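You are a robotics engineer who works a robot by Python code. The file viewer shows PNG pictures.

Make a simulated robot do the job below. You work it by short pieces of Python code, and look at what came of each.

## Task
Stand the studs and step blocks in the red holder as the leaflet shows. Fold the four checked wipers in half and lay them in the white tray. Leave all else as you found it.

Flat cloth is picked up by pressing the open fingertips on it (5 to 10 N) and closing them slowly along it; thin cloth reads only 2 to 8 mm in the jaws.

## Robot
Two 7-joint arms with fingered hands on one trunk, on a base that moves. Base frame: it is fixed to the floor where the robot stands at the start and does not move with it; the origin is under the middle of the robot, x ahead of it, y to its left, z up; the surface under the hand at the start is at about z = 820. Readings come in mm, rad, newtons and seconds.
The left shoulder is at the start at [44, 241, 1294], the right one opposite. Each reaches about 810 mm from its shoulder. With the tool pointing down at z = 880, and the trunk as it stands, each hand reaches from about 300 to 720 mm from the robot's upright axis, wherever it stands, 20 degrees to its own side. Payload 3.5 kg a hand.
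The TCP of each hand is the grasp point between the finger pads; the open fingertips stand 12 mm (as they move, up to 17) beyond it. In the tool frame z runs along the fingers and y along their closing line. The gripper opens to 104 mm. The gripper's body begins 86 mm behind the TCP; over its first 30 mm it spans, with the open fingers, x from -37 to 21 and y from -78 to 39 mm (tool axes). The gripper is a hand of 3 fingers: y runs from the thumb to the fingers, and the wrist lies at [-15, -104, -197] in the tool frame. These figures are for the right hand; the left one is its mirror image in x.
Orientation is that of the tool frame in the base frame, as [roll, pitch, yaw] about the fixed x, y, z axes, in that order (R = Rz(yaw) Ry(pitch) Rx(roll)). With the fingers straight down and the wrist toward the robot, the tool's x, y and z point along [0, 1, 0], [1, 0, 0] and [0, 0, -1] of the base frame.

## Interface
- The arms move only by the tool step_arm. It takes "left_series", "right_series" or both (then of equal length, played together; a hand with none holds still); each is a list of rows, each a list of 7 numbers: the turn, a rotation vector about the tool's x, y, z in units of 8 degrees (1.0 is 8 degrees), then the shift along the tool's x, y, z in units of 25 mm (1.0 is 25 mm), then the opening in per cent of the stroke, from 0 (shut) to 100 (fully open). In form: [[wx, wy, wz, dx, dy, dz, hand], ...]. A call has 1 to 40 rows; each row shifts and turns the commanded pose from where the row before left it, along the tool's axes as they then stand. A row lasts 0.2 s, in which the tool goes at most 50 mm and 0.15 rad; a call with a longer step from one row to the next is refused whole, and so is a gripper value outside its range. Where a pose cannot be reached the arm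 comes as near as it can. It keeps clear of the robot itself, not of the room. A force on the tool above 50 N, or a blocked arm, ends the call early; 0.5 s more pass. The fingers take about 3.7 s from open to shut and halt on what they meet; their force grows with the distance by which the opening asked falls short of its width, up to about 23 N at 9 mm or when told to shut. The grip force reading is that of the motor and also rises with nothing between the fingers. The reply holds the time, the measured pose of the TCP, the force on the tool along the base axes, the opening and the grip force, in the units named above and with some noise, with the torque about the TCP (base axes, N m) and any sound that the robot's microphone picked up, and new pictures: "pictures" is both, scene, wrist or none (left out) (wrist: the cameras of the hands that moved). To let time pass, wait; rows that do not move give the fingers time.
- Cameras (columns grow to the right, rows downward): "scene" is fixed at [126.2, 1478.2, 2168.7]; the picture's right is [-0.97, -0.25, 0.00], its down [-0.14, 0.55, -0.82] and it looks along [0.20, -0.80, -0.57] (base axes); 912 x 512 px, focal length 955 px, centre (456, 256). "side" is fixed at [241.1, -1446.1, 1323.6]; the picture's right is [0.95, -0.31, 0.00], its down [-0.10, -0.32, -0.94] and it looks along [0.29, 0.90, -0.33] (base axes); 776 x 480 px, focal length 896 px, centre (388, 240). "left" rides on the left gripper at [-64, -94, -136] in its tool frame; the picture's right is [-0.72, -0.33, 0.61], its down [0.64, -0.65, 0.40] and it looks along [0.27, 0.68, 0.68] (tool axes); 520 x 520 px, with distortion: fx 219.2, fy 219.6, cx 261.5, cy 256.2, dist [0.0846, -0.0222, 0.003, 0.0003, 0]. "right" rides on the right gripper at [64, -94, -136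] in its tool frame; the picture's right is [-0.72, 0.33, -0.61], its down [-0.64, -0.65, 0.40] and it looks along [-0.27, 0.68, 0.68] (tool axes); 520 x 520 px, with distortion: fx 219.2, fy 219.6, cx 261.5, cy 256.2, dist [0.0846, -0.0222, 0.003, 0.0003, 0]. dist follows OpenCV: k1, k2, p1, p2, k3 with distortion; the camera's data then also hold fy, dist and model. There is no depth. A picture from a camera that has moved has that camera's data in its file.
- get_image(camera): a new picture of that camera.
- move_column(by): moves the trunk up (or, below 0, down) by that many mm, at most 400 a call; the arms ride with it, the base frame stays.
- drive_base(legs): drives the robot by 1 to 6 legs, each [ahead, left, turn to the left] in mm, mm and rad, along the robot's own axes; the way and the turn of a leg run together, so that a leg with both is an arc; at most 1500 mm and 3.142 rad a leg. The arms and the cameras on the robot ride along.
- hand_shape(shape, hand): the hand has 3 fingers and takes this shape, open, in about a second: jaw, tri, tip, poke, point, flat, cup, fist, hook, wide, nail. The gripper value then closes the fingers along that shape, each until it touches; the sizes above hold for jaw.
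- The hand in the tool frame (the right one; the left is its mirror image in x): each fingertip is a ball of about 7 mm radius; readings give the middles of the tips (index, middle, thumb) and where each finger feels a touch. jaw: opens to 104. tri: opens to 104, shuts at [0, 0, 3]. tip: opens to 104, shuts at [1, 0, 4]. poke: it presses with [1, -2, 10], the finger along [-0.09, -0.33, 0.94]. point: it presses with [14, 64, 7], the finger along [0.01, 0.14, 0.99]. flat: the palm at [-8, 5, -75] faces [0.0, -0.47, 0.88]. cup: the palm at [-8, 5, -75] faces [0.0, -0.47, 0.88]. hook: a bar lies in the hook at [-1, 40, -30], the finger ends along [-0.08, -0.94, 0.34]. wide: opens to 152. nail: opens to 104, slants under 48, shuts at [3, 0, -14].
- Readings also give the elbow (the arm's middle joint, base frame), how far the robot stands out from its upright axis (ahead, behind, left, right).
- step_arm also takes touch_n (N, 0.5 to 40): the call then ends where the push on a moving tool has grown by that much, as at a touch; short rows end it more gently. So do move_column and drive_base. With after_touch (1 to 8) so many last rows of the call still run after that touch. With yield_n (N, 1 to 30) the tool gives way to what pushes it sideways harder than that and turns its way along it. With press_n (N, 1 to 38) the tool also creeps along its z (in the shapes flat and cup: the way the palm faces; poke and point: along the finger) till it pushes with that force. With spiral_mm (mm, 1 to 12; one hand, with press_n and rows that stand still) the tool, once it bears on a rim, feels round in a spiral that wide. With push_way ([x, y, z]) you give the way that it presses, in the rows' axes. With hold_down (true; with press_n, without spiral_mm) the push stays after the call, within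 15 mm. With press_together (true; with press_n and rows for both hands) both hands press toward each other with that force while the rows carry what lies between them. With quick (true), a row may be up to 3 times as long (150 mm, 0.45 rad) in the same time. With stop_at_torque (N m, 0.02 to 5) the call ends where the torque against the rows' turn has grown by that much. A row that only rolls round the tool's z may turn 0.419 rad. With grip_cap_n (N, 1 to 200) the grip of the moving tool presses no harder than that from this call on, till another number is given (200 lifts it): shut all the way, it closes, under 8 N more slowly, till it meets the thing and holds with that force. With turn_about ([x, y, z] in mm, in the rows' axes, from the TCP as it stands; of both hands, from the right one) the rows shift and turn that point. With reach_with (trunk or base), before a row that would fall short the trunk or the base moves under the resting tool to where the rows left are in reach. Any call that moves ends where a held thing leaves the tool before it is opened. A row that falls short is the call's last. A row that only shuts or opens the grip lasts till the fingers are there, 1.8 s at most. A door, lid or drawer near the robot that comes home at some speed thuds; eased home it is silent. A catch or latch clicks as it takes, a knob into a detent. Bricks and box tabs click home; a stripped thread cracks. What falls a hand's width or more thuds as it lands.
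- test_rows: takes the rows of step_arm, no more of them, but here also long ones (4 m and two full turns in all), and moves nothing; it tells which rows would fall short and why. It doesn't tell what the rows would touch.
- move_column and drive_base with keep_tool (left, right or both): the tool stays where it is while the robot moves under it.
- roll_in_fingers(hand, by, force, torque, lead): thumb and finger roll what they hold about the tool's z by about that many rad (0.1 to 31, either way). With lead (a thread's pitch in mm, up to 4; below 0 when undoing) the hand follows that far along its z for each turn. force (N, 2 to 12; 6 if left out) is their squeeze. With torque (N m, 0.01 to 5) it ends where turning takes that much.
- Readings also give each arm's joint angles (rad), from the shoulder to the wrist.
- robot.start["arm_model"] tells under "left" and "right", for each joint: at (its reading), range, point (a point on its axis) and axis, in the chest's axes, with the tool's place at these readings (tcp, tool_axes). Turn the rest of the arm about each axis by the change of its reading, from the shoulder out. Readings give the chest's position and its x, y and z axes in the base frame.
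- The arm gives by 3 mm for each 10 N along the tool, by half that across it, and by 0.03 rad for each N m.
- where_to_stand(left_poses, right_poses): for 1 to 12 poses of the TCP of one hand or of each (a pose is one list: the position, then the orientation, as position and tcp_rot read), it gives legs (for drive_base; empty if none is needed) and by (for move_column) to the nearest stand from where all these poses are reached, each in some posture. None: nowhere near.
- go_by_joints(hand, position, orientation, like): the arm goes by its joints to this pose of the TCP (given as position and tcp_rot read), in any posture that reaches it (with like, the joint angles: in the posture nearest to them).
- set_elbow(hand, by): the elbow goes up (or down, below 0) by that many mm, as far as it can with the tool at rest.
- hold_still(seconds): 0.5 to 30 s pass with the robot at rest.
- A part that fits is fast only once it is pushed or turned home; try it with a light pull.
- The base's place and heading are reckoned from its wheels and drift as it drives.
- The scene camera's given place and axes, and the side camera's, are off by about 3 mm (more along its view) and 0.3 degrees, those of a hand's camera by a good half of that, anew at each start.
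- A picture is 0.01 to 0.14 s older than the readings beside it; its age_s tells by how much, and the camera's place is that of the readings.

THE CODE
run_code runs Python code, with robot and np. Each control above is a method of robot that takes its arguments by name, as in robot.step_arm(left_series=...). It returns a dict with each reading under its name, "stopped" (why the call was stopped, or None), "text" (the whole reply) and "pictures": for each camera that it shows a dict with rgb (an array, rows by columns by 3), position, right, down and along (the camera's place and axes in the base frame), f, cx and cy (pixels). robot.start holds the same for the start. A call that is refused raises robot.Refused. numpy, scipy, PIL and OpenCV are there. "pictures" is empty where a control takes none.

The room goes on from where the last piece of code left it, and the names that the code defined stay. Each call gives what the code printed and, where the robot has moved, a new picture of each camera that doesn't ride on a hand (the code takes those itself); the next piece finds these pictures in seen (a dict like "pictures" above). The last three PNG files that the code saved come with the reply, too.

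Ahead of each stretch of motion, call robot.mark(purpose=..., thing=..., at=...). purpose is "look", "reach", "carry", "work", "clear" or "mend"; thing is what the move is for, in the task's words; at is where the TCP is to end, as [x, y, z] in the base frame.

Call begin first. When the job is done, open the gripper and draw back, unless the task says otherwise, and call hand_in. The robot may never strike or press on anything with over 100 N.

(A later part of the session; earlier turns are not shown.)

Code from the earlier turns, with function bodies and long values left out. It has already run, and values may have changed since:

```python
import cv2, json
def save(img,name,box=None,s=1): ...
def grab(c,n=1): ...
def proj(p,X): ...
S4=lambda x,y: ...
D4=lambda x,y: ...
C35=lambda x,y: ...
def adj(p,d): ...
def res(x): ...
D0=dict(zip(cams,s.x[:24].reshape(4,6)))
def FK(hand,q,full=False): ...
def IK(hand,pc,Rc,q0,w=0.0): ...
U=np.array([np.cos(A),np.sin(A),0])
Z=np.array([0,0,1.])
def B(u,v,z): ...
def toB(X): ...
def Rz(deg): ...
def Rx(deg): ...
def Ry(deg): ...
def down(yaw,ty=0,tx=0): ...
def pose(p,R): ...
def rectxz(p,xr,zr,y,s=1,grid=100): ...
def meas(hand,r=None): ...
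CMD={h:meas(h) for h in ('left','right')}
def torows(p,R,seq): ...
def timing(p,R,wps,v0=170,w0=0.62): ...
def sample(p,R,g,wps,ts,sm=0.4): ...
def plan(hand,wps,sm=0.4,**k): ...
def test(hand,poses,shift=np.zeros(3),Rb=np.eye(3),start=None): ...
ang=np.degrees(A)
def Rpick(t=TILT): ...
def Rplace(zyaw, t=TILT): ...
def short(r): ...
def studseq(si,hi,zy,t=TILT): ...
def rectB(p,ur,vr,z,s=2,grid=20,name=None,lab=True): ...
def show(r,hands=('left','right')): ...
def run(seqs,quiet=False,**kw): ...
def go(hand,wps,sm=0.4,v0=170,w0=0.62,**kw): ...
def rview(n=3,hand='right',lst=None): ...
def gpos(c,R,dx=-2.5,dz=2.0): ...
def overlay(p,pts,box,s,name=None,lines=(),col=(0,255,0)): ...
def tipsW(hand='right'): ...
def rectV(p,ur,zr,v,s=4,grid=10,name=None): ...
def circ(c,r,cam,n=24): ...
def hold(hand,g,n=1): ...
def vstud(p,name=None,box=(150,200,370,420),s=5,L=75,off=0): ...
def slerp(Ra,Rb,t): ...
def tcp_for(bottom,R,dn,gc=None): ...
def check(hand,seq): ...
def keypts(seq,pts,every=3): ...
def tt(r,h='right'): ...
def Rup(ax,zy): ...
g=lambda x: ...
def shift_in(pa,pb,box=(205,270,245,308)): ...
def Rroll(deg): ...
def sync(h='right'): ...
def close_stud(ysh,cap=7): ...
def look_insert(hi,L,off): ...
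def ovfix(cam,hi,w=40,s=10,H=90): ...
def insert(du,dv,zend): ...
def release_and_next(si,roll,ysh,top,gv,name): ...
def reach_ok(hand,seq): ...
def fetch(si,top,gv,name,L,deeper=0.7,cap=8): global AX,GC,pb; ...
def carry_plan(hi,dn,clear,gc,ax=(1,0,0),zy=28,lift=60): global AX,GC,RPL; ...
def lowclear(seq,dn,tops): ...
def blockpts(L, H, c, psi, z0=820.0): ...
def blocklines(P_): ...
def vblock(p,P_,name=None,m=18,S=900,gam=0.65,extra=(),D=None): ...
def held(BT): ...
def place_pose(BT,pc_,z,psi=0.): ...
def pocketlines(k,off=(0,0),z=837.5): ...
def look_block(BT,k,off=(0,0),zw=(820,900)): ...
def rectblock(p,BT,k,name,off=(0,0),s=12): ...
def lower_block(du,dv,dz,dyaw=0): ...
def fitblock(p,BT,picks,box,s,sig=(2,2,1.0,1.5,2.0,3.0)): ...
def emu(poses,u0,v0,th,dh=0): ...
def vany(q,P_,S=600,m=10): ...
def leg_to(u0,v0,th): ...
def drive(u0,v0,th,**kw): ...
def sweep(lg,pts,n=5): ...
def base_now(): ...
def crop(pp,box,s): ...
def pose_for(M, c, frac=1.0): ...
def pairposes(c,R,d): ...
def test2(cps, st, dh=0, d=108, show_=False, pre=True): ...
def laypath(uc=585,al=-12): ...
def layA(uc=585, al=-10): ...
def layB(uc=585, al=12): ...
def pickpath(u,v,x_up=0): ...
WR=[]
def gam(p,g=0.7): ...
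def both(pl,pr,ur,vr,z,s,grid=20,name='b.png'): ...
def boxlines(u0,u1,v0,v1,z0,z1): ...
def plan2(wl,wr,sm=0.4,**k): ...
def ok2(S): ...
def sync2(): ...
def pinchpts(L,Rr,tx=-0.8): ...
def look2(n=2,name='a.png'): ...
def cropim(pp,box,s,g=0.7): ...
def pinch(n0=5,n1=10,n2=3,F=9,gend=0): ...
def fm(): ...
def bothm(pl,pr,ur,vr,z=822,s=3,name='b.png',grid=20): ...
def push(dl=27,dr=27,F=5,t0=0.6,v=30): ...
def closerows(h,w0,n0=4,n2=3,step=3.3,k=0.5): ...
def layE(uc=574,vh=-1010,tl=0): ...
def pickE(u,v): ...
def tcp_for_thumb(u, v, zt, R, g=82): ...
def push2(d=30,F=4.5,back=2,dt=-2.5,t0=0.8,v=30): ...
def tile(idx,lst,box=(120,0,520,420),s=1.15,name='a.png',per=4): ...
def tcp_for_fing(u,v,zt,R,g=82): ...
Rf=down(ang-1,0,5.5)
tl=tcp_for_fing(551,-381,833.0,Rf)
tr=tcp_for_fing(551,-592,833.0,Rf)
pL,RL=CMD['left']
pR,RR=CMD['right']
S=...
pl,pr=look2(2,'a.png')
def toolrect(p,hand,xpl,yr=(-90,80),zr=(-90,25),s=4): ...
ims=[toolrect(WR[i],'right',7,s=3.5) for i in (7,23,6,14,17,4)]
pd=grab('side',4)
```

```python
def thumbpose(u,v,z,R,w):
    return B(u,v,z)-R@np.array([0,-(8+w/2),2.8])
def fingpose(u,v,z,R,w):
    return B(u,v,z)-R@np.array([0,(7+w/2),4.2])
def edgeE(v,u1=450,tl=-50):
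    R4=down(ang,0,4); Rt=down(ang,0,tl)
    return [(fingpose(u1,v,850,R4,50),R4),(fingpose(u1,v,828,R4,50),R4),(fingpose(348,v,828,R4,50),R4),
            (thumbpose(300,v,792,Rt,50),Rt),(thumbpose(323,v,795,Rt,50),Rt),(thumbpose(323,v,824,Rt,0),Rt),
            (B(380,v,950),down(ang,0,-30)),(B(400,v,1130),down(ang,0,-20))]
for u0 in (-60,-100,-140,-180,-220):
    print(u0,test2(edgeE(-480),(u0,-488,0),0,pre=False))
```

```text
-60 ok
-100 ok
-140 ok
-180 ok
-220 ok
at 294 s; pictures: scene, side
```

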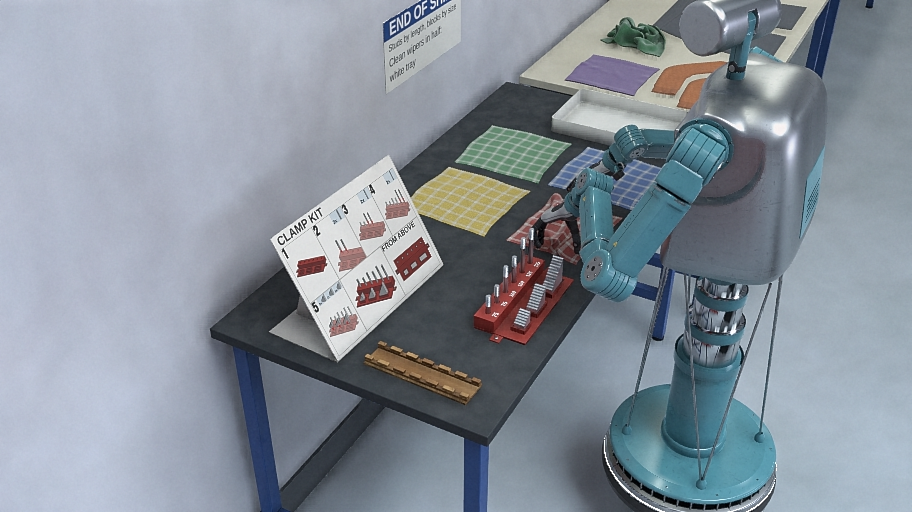

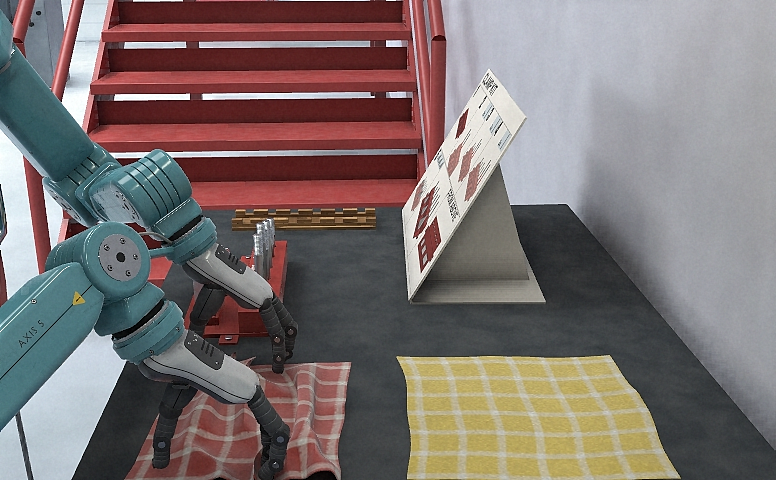

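```python
sync2()
R4=down(ang,0,4); G50=48
tl=fingpose(452,-371,848,R4,50); tr=fingpose(425,-583,848,R4,50)
robot.mark(purpose='reach',thing='red wiper, near hem',at=list(map(float,tr)))
pL,RL=CMD['left']; pR,RR=CMD['right']
S=plan2([(pL+Z*27,RL,None,90),(tl+Z*6,R4,G50,90,1.0)],[(pR+Z*27,RR,None,90),(tr+Z*6,R4,G50,90,1.0)])
if ok2(S):
    r=run(S,quiet=True); fm()
    r=drive(-100,-482,0,keep_tool='both'); fm()
    pl,pr=look2(2,'a.png')
    bothm(pl,pr,(320,560),(-640,-330),z=822,s=3,name='b.png')
```

```text
left F [-0.2  0.6  1.4] M [-0.04  0.02  0.01] tilt 4.62 [[450.4, -375.9, 852.4], [450.5, -358.9, 852.4], [385.7, -370.3, 859.0]]
right F [0.1 0.7 0. ] M [ 0.09  0.02 -0.01] tilt 5.08 [[423.9, -577.4, 853.6], [423.7, -593.3, 853.9], [358.7, -583.0, 859.5]]
leg [-187.12    4.9     0.01] -> base [-103.33 -483.07    0.  ] -0.10458596264862408
t 300.9 stopped: None base [-220.6, -442.0, -0.253] chest [-183.8, -450.1, 1237.4]
  left B [ 421.81 -369.74  859.  ] err [0. 0. 0.] [0. 0. 0.] F [0.6, -1.3, -1.1] w 49.6 gf 0.0 elb [99.0, -189.0, 1013.0]
    q [0.742, 0.351, -0.852, 1.672, 0.284, -1.463, 0.84] tips [[-5.9, 32.2, 4.1], [11.1, 32.4, 4.1], [-0.2, -32.8, 2.7]]
  right B [ 394.02 -582.92  859.7 ] err [0. 0. 0.] [0. 0. 0.] F [-0.1, -0.3, 0.0] w 49.9 gf 0.1 elb [-77.0, -810.0, 1001.0]
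    q [0.679, 0.344, -0.848, 1.775, 0.236, -1.524, 0.86] tips [[5.5, 32.8, 3.6], [-10.4, 32.6, 3.3], [0.3, -32.8, 3.3]]
left F [-1.1  1.   1. ] M [ 0.03  0.14 -0.06] tilt 4.79 [[453.6, -375.5, 852.2], [453.7, -358.5, 852.2], [388.9, -370.1, 859.0]]
right F [-0.3 -0.   0. ] M [ 0.01  0.06 -0.03] tilt 4.79 [[426.4, -577.4, 853.4], [426.2, -593.3, 853.7], [361.1, -582.7, 859.1]]
at 301 s; pictures: scene, side, a.png, b.png
```

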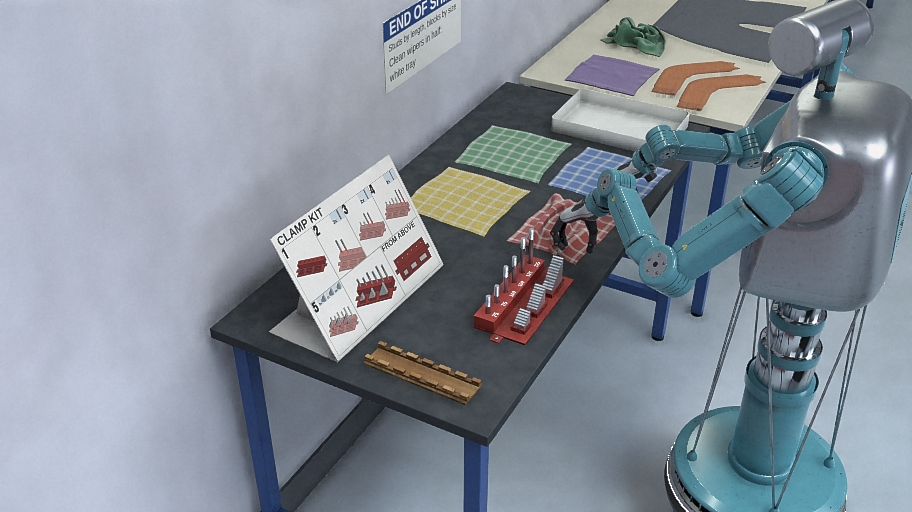

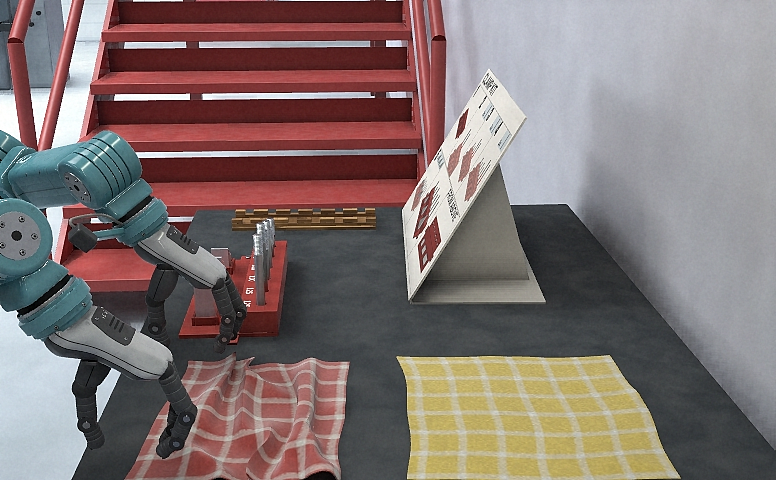

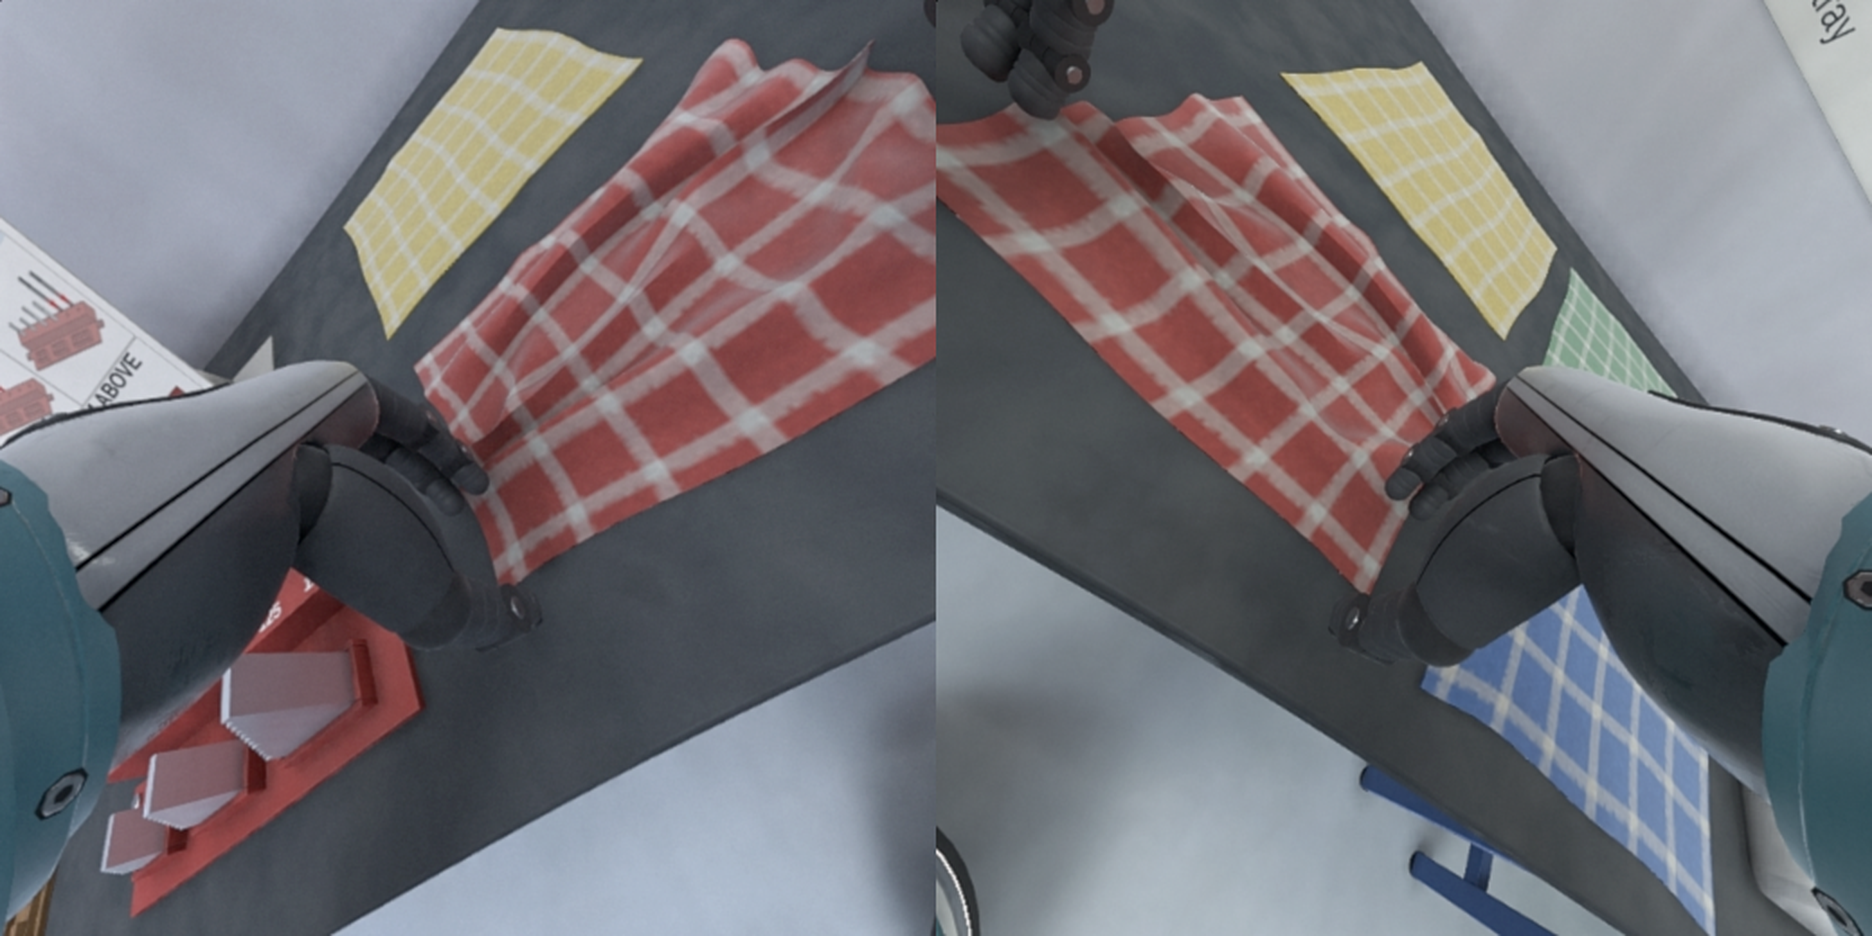

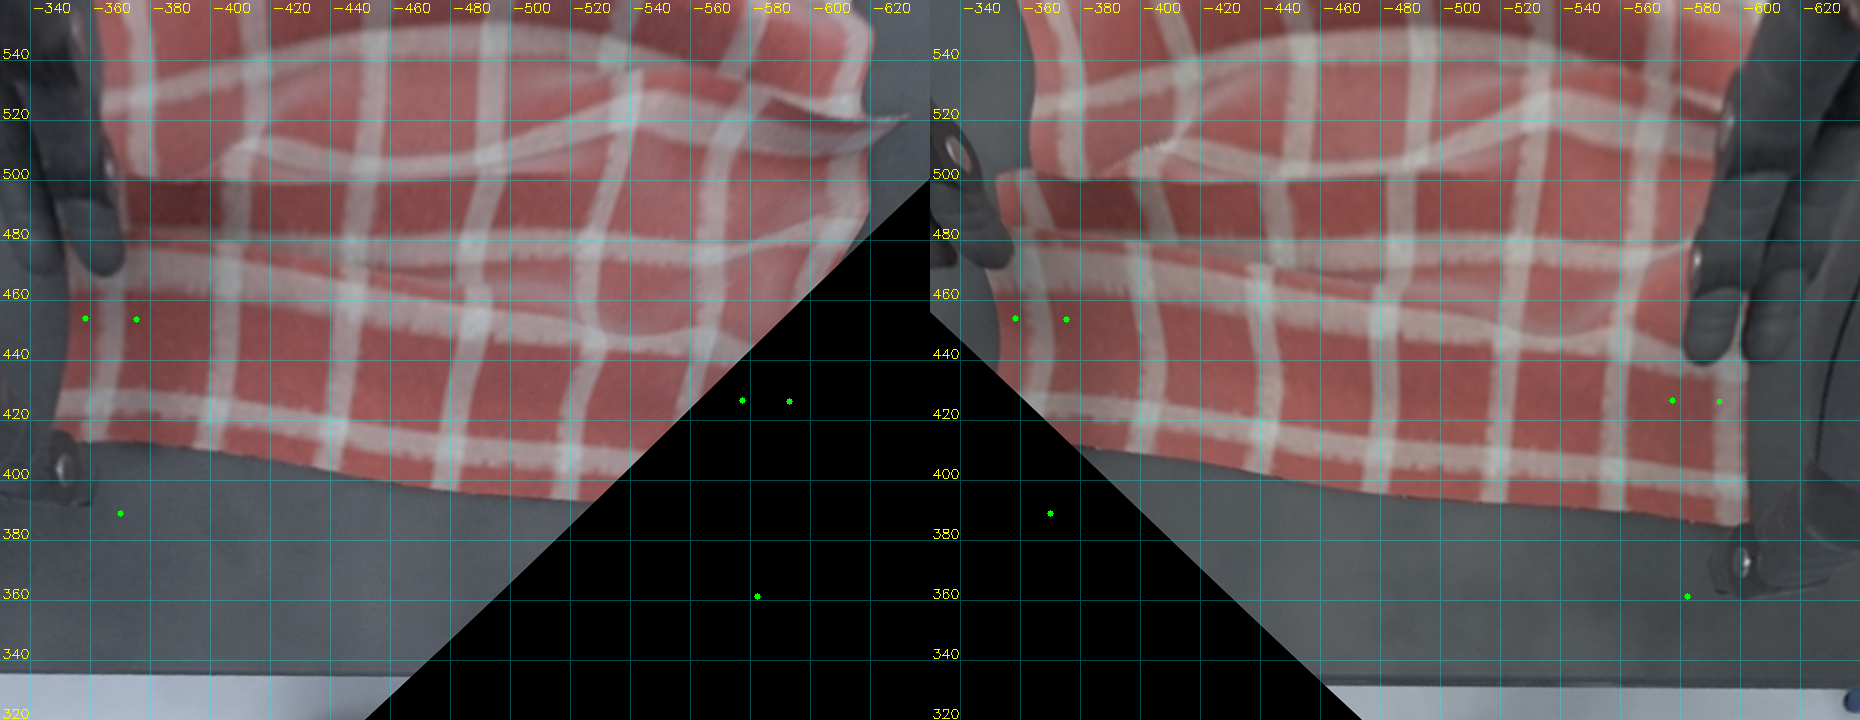

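```python
sync2()
R3=down(ang,0,3.5); W8=83; G8=80
tl=fingpose(443,-374,832.5,R3,W8); tr=fingpose(417,-582,832.5,R3,W8)
el=fingpose(342,-373,832.5,R3,W8); er=fingpose(342,-583,832.5,R3,W8)
robot.mark(purpose='work',thing='red wiper, slide the hem over the bench edge',at=list(map(float,er)))
S=plan2([(tl+Z*6,R3,G8,60,1.0),(tl,R3,G8,40)],[(tr+Z*6,R3,G8,60,1.0),(tr,R3,G8,40)],sm=0.2)
if ok2(S):
    r=run(S,quiet=True); fm()
    r=run(plan2([(tl,R3,None,50,0.9),(el,R3,None,55)],[(tr,R3,None,50,0.9),(er,R3,None,55)],sm=0.3),press_n=4.5); fm()
    pl,pr=look2(2,'a.png')
    bothm(pl,pr,(290,520),(-640,-330),z=822,s=3,name='b.png')
```

```text
left F [0.9 0.3 0.9] M [-0.03 -0.13  0.05] tilt 3.59 [[442.9, -379.9, 833.0], [443.1, -362.7, 833.1], [344.3, -373.9, 840.5]]
right F [-0.4  0.2 -0.4] M [ 0.05  0.05 -0.04] tilt 3.59 [[418.1, -575.5, 832.8], [417.0, -592.7, 832.1], [319.7, -581.6, 839.2]]
t 306.5 stopped: None base [-220.6, -442.0, -0.253] chest [-183.7, -450.2, 1237.4]
  left B [ 295.49 -372.86  834.9 ] err [ 1.63 -0.27 -4.75] [-0.72  0.11 -0.14] F [3.6, -1.6, 4.2] w 84.5 gf 0.1 elb [28.0, -135.0, 977.0]
    q [0.433, 0.478, -0.93, 2.108, 0.051, -1.571, 1.012] tips [[-6.0, 49.7, 3.4], [10.4, 50.2, 4.4], [0.1, -50.4, 2.6]]
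  right B [ 294.87 -582.86  835.4 ] err [ 1.03 -0.12 -4.25] [-0.37 -0.01 -0.14] F [3.0, -1.2, 3.6] w 82.2 gf 0.0 elb [-149.0, -820.0, 973.0]
    q [0.428, 0.443, -0.922, 2.096, 0.04, -1.583, 0.99] tips [[6.3, 49.2, 3.8], [-10.9, 48.1, 4.6], [0.3, -49.4, 3.6]]
  > left joints allow a turn about the tool's z of: [4.189, -0.873]
  > right joints allow a turn about the tool's z of: [0.873, -4.189]
left F [-0.7  3.7 -4.4] M [-0.23  0.02  0.09] tilt 2.78 [[345.0, -378.7, 829.1], [345.4, -362.3, 828.1], [245.0, -372.9, 834.8]]
right F [-0.4  3.  -3.8] M [-0.11  0.02 -0.07] tilt 3.13 [[343.8, -576.4, 828.9], [342.7, -593.6, 828.2], [245.3, -582.7, 834.5]]
at 307 s; pictures: scene, side, a.png, b.png
```

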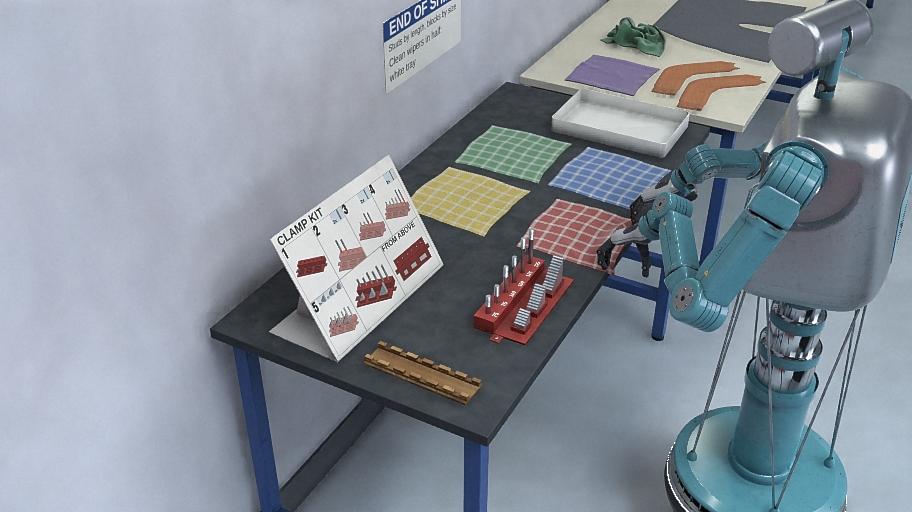

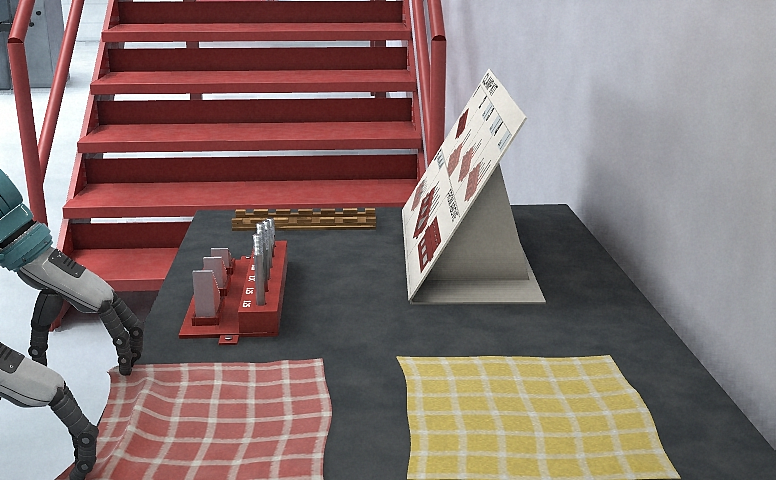

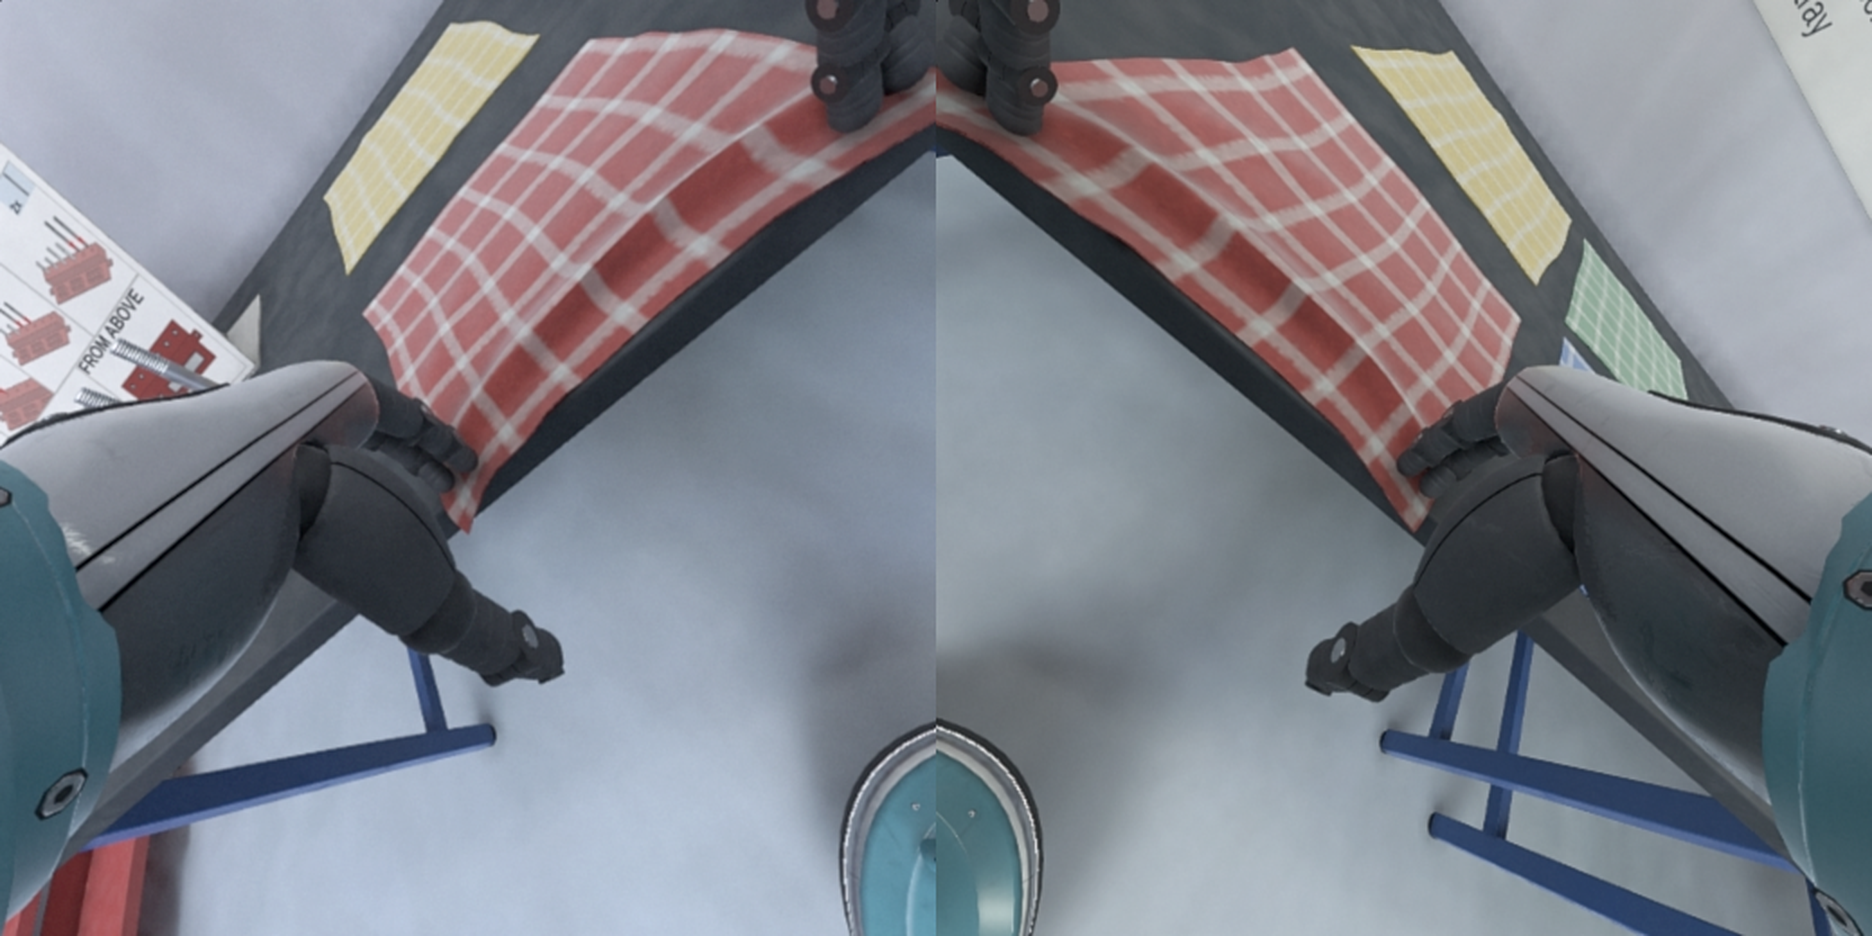

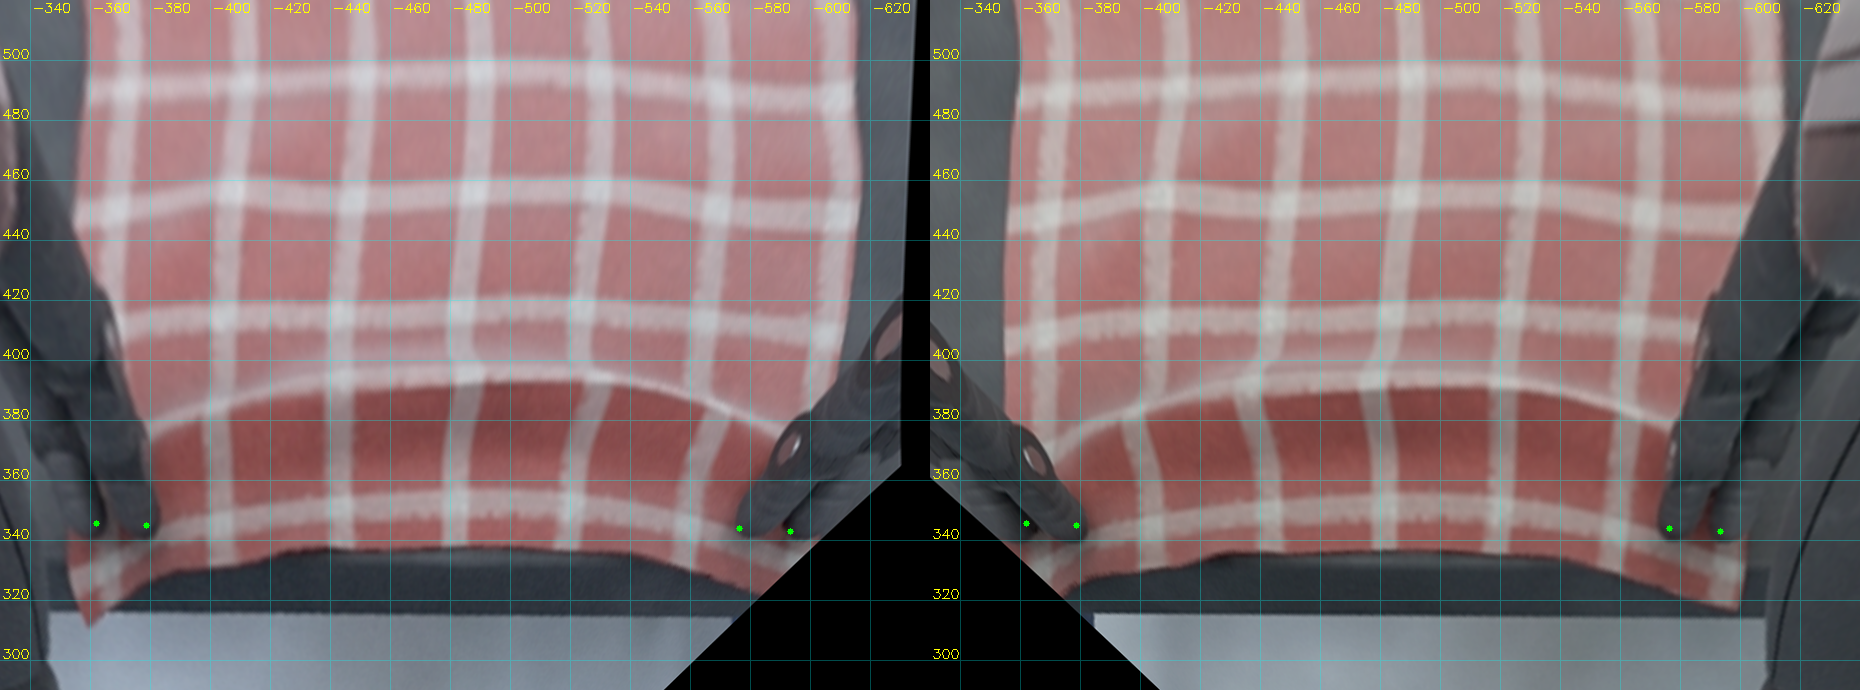

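```python
r=push(9,8,F=4.5,t0=0.1,v=25)
pl,pr=look2(3,'a.png')
bothm(pl,pr,(290,400),(-640,-330),z=822,s=3,name='b.png')
pd=grab('side',4)
save(gam(pd,0.6)['rgb'],'c.png',(0,320,200,480),6)
```

```text
t 308.2 stopped: None base [-220.7, -442.0, -0.253] chest [-183.8, -450.1, 1237.4]
  left B [ 285.04 -373.18  834.2 ] err [-1.48  0.08 -0.7 ] [ 0.34  0.11 -0.01] F [0.9, -0.3, 1.4] w 82.9 gf 0.2 elb [24.0, -132.0, 976.0]
    q [0.414, 0.482, -0.939, 2.136, 0.035, -1.588, 1.021] tips [[-6.0, 49.7, 3.4], [9.8, 45.8, 3.8], [0.1, -50.4, 2.6]]
  right B [ 287.54 -582.47  834.8 ] err [ 0.75  0.22 -0.6 ] [-0.23  0.01  0.11] F [3.9, -1.8, 4.6] w 82.9 gf 0.1 elb [-154.0, -820.0, 972.0]
    q [0.41, 0.449, -0.93, 2.117, 0.021, -1.588, 1.0] tips [[6.3, 49.2, 3.8], [-11.1, 49.8, 3.3], [0.3, -49.4, 3.6]]
  > left joints allow a turn about the tool's z of: [4.363, -0.873]
  > right joints allow a turn about the tool's z of: [0.873, -4.189]
left F [-0.1  0.9 -1.4] M [-0.1   0.08 -0.07] tilt 3.13 [[334.5, -379.0, 828.1], [330.5, -363.2, 827.9], [234.6, -373.2, 834.4]]
right F [-0.8  4.  -4.8] M [-0.14 -0.02 -0.06] tilt 2.9 [[336.5, -576.2, 828.5], [337.1, -593.6, 829.0], [238.0, -582.2, 833.7]]
at 309 s; pictures: scene, side, a.png, b.png, c.png
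```

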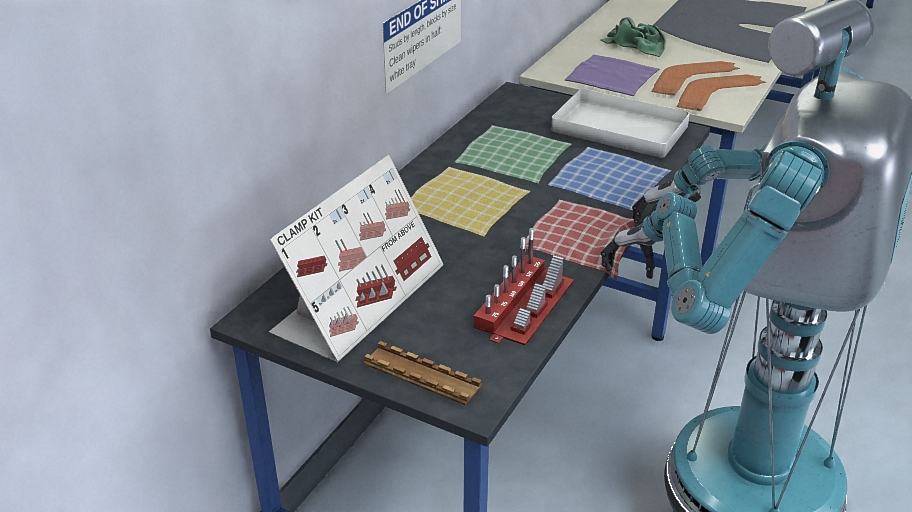

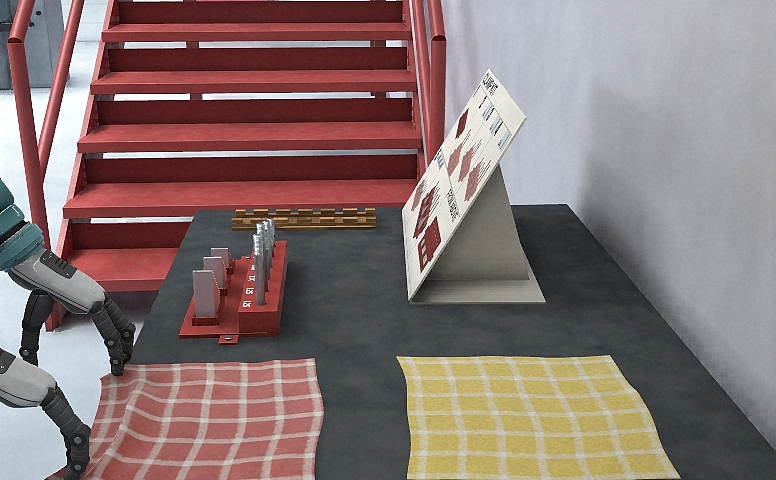

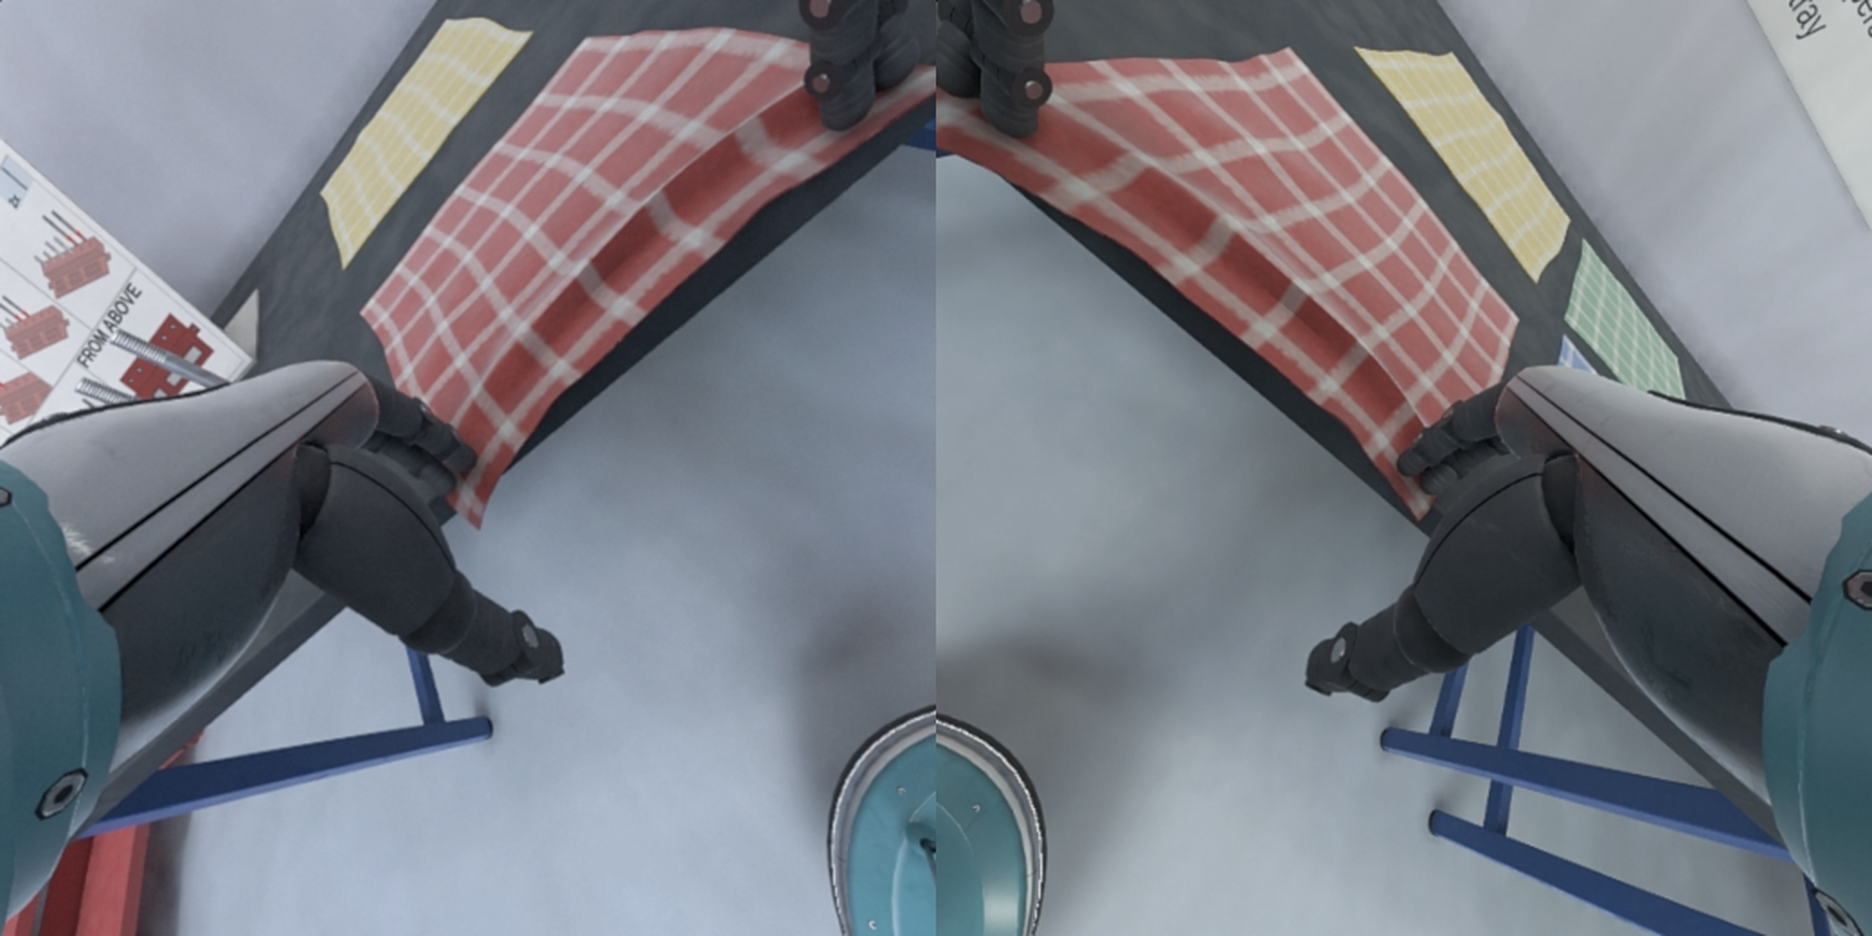

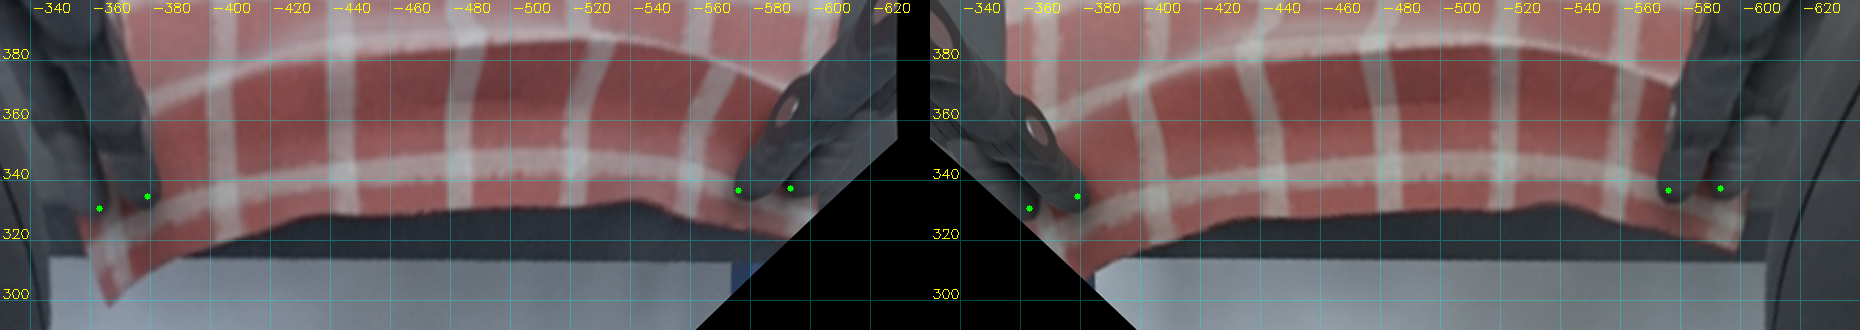

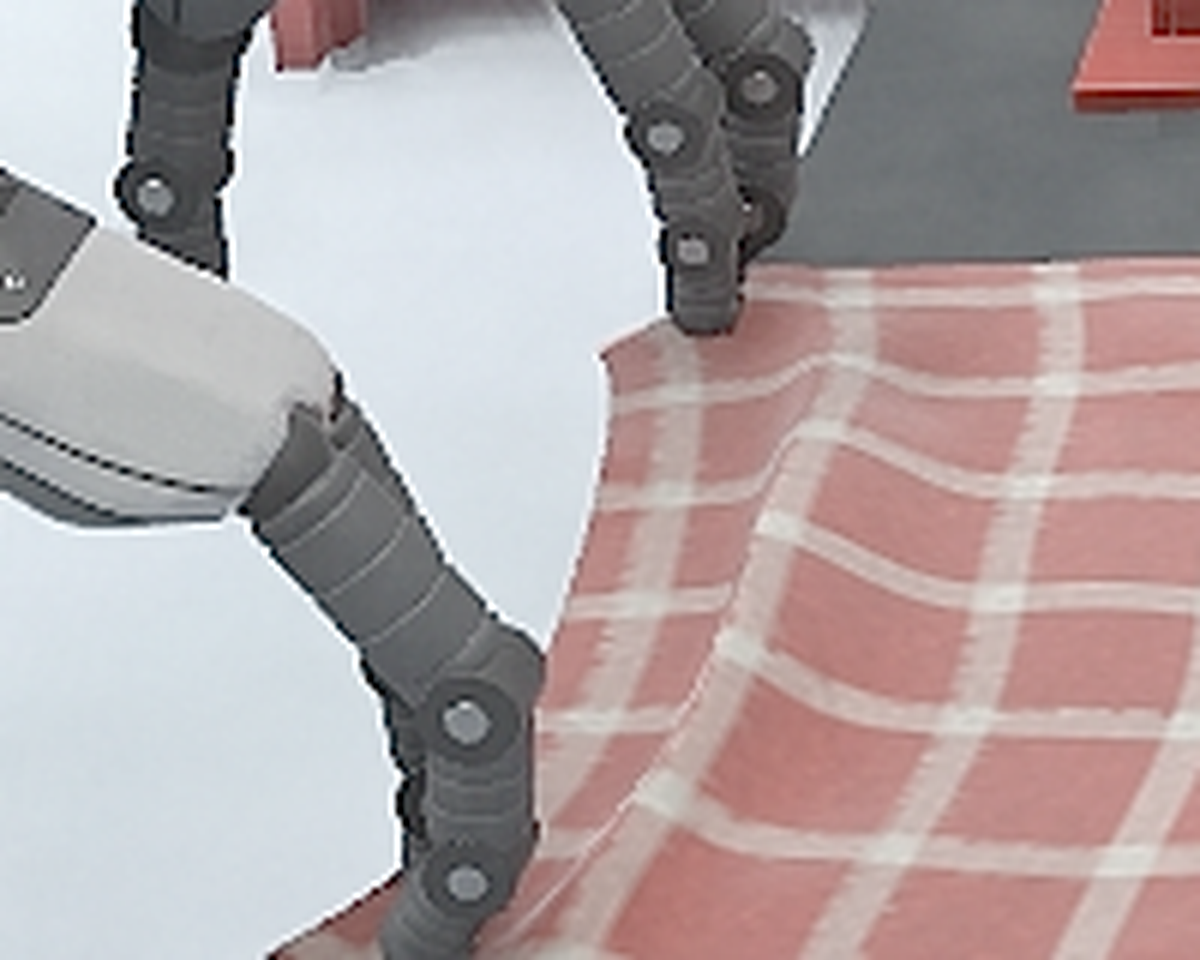

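```python
sync2()
pR,RR=CMD['right']
tr=fingpose(361,-583,833.0,R3,W8); er=fingpose(340,-583,833.0,R3,W8)
robot.mark(purpose='work',thing='red wiper, slide the right corner over the bench edge',at=list(map(float,er)))
r=go('right',[(pR+Z*10+U*2,RR,None,50),(tr+Z*5,R3,None,60),(tr,R3,None,40)],sm=0.2,quiet=True); fm()
r=go('right',[(tr,R3,None,40,0.9),(er,R3,None,25)],sm=0.2,press_n=5); fm()
pl,pr=look2(3,'a.png')
bothm(pl,pr,(290,400),(-640,-330),z=822,s=3,name='b.png')
```

```text
left F [ 1.   0.5 -3.8] M [-0.09 -0.01 -0.04] tilt 3.19 [[331.7, -378.8, 827.5], [333.1, -361.8, 829.0], [233.8, -373.1, 834.8]]
right F [-0.1 -0.1  0.2] M [-0.02  0.01 -0.02] tilt 3.87 [[359.6, -577.0, 830.1], [358.3, -594.0, 829.7], [261.3, -583.2, 836.9]]
t 312.8 stopped: None base [-220.6, -442.0, -0.253] chest [-184.0, -450.0, 1237.5]
  right B [ 292.07 -583.99  835.2 ] err [-0.04 -1.02 -4.95] [-0.09  0.11 -0.03] F [3.2, -0.9, 4.9] w 82.6 gf 0.1 elb [-152.0, -819.0, 972.0]
    q [0.414, 0.442, -0.909, 2.103, 0.038, -1.587, 0.983] tips [[6.3, 49.2, 3.8], [-10.0, 49.3, 2.5], [0.3, -49.4, 3.6]]
  > right joints allow a turn about the tool's z of: [0.873, -4.189]
left F [ 0.8  0.2 -4.4] M [-0.13  0.02 -0.  ] tilt 3.07 [[331.8, -378.8, 827.9], [333.1, -361.5, 828.0], [233.9, -373.1, 835.0]]
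right F [-0.1  3.  -5.1] M [-0.2  -0.01 -0.06] tilt 3.41 [[340.9, -577.7, 828.5], [341.1, -594.0, 829.7], [242.5, -583.7, 834.5]]
at 313 s; pictures: scene, side, a.png, b.png
```

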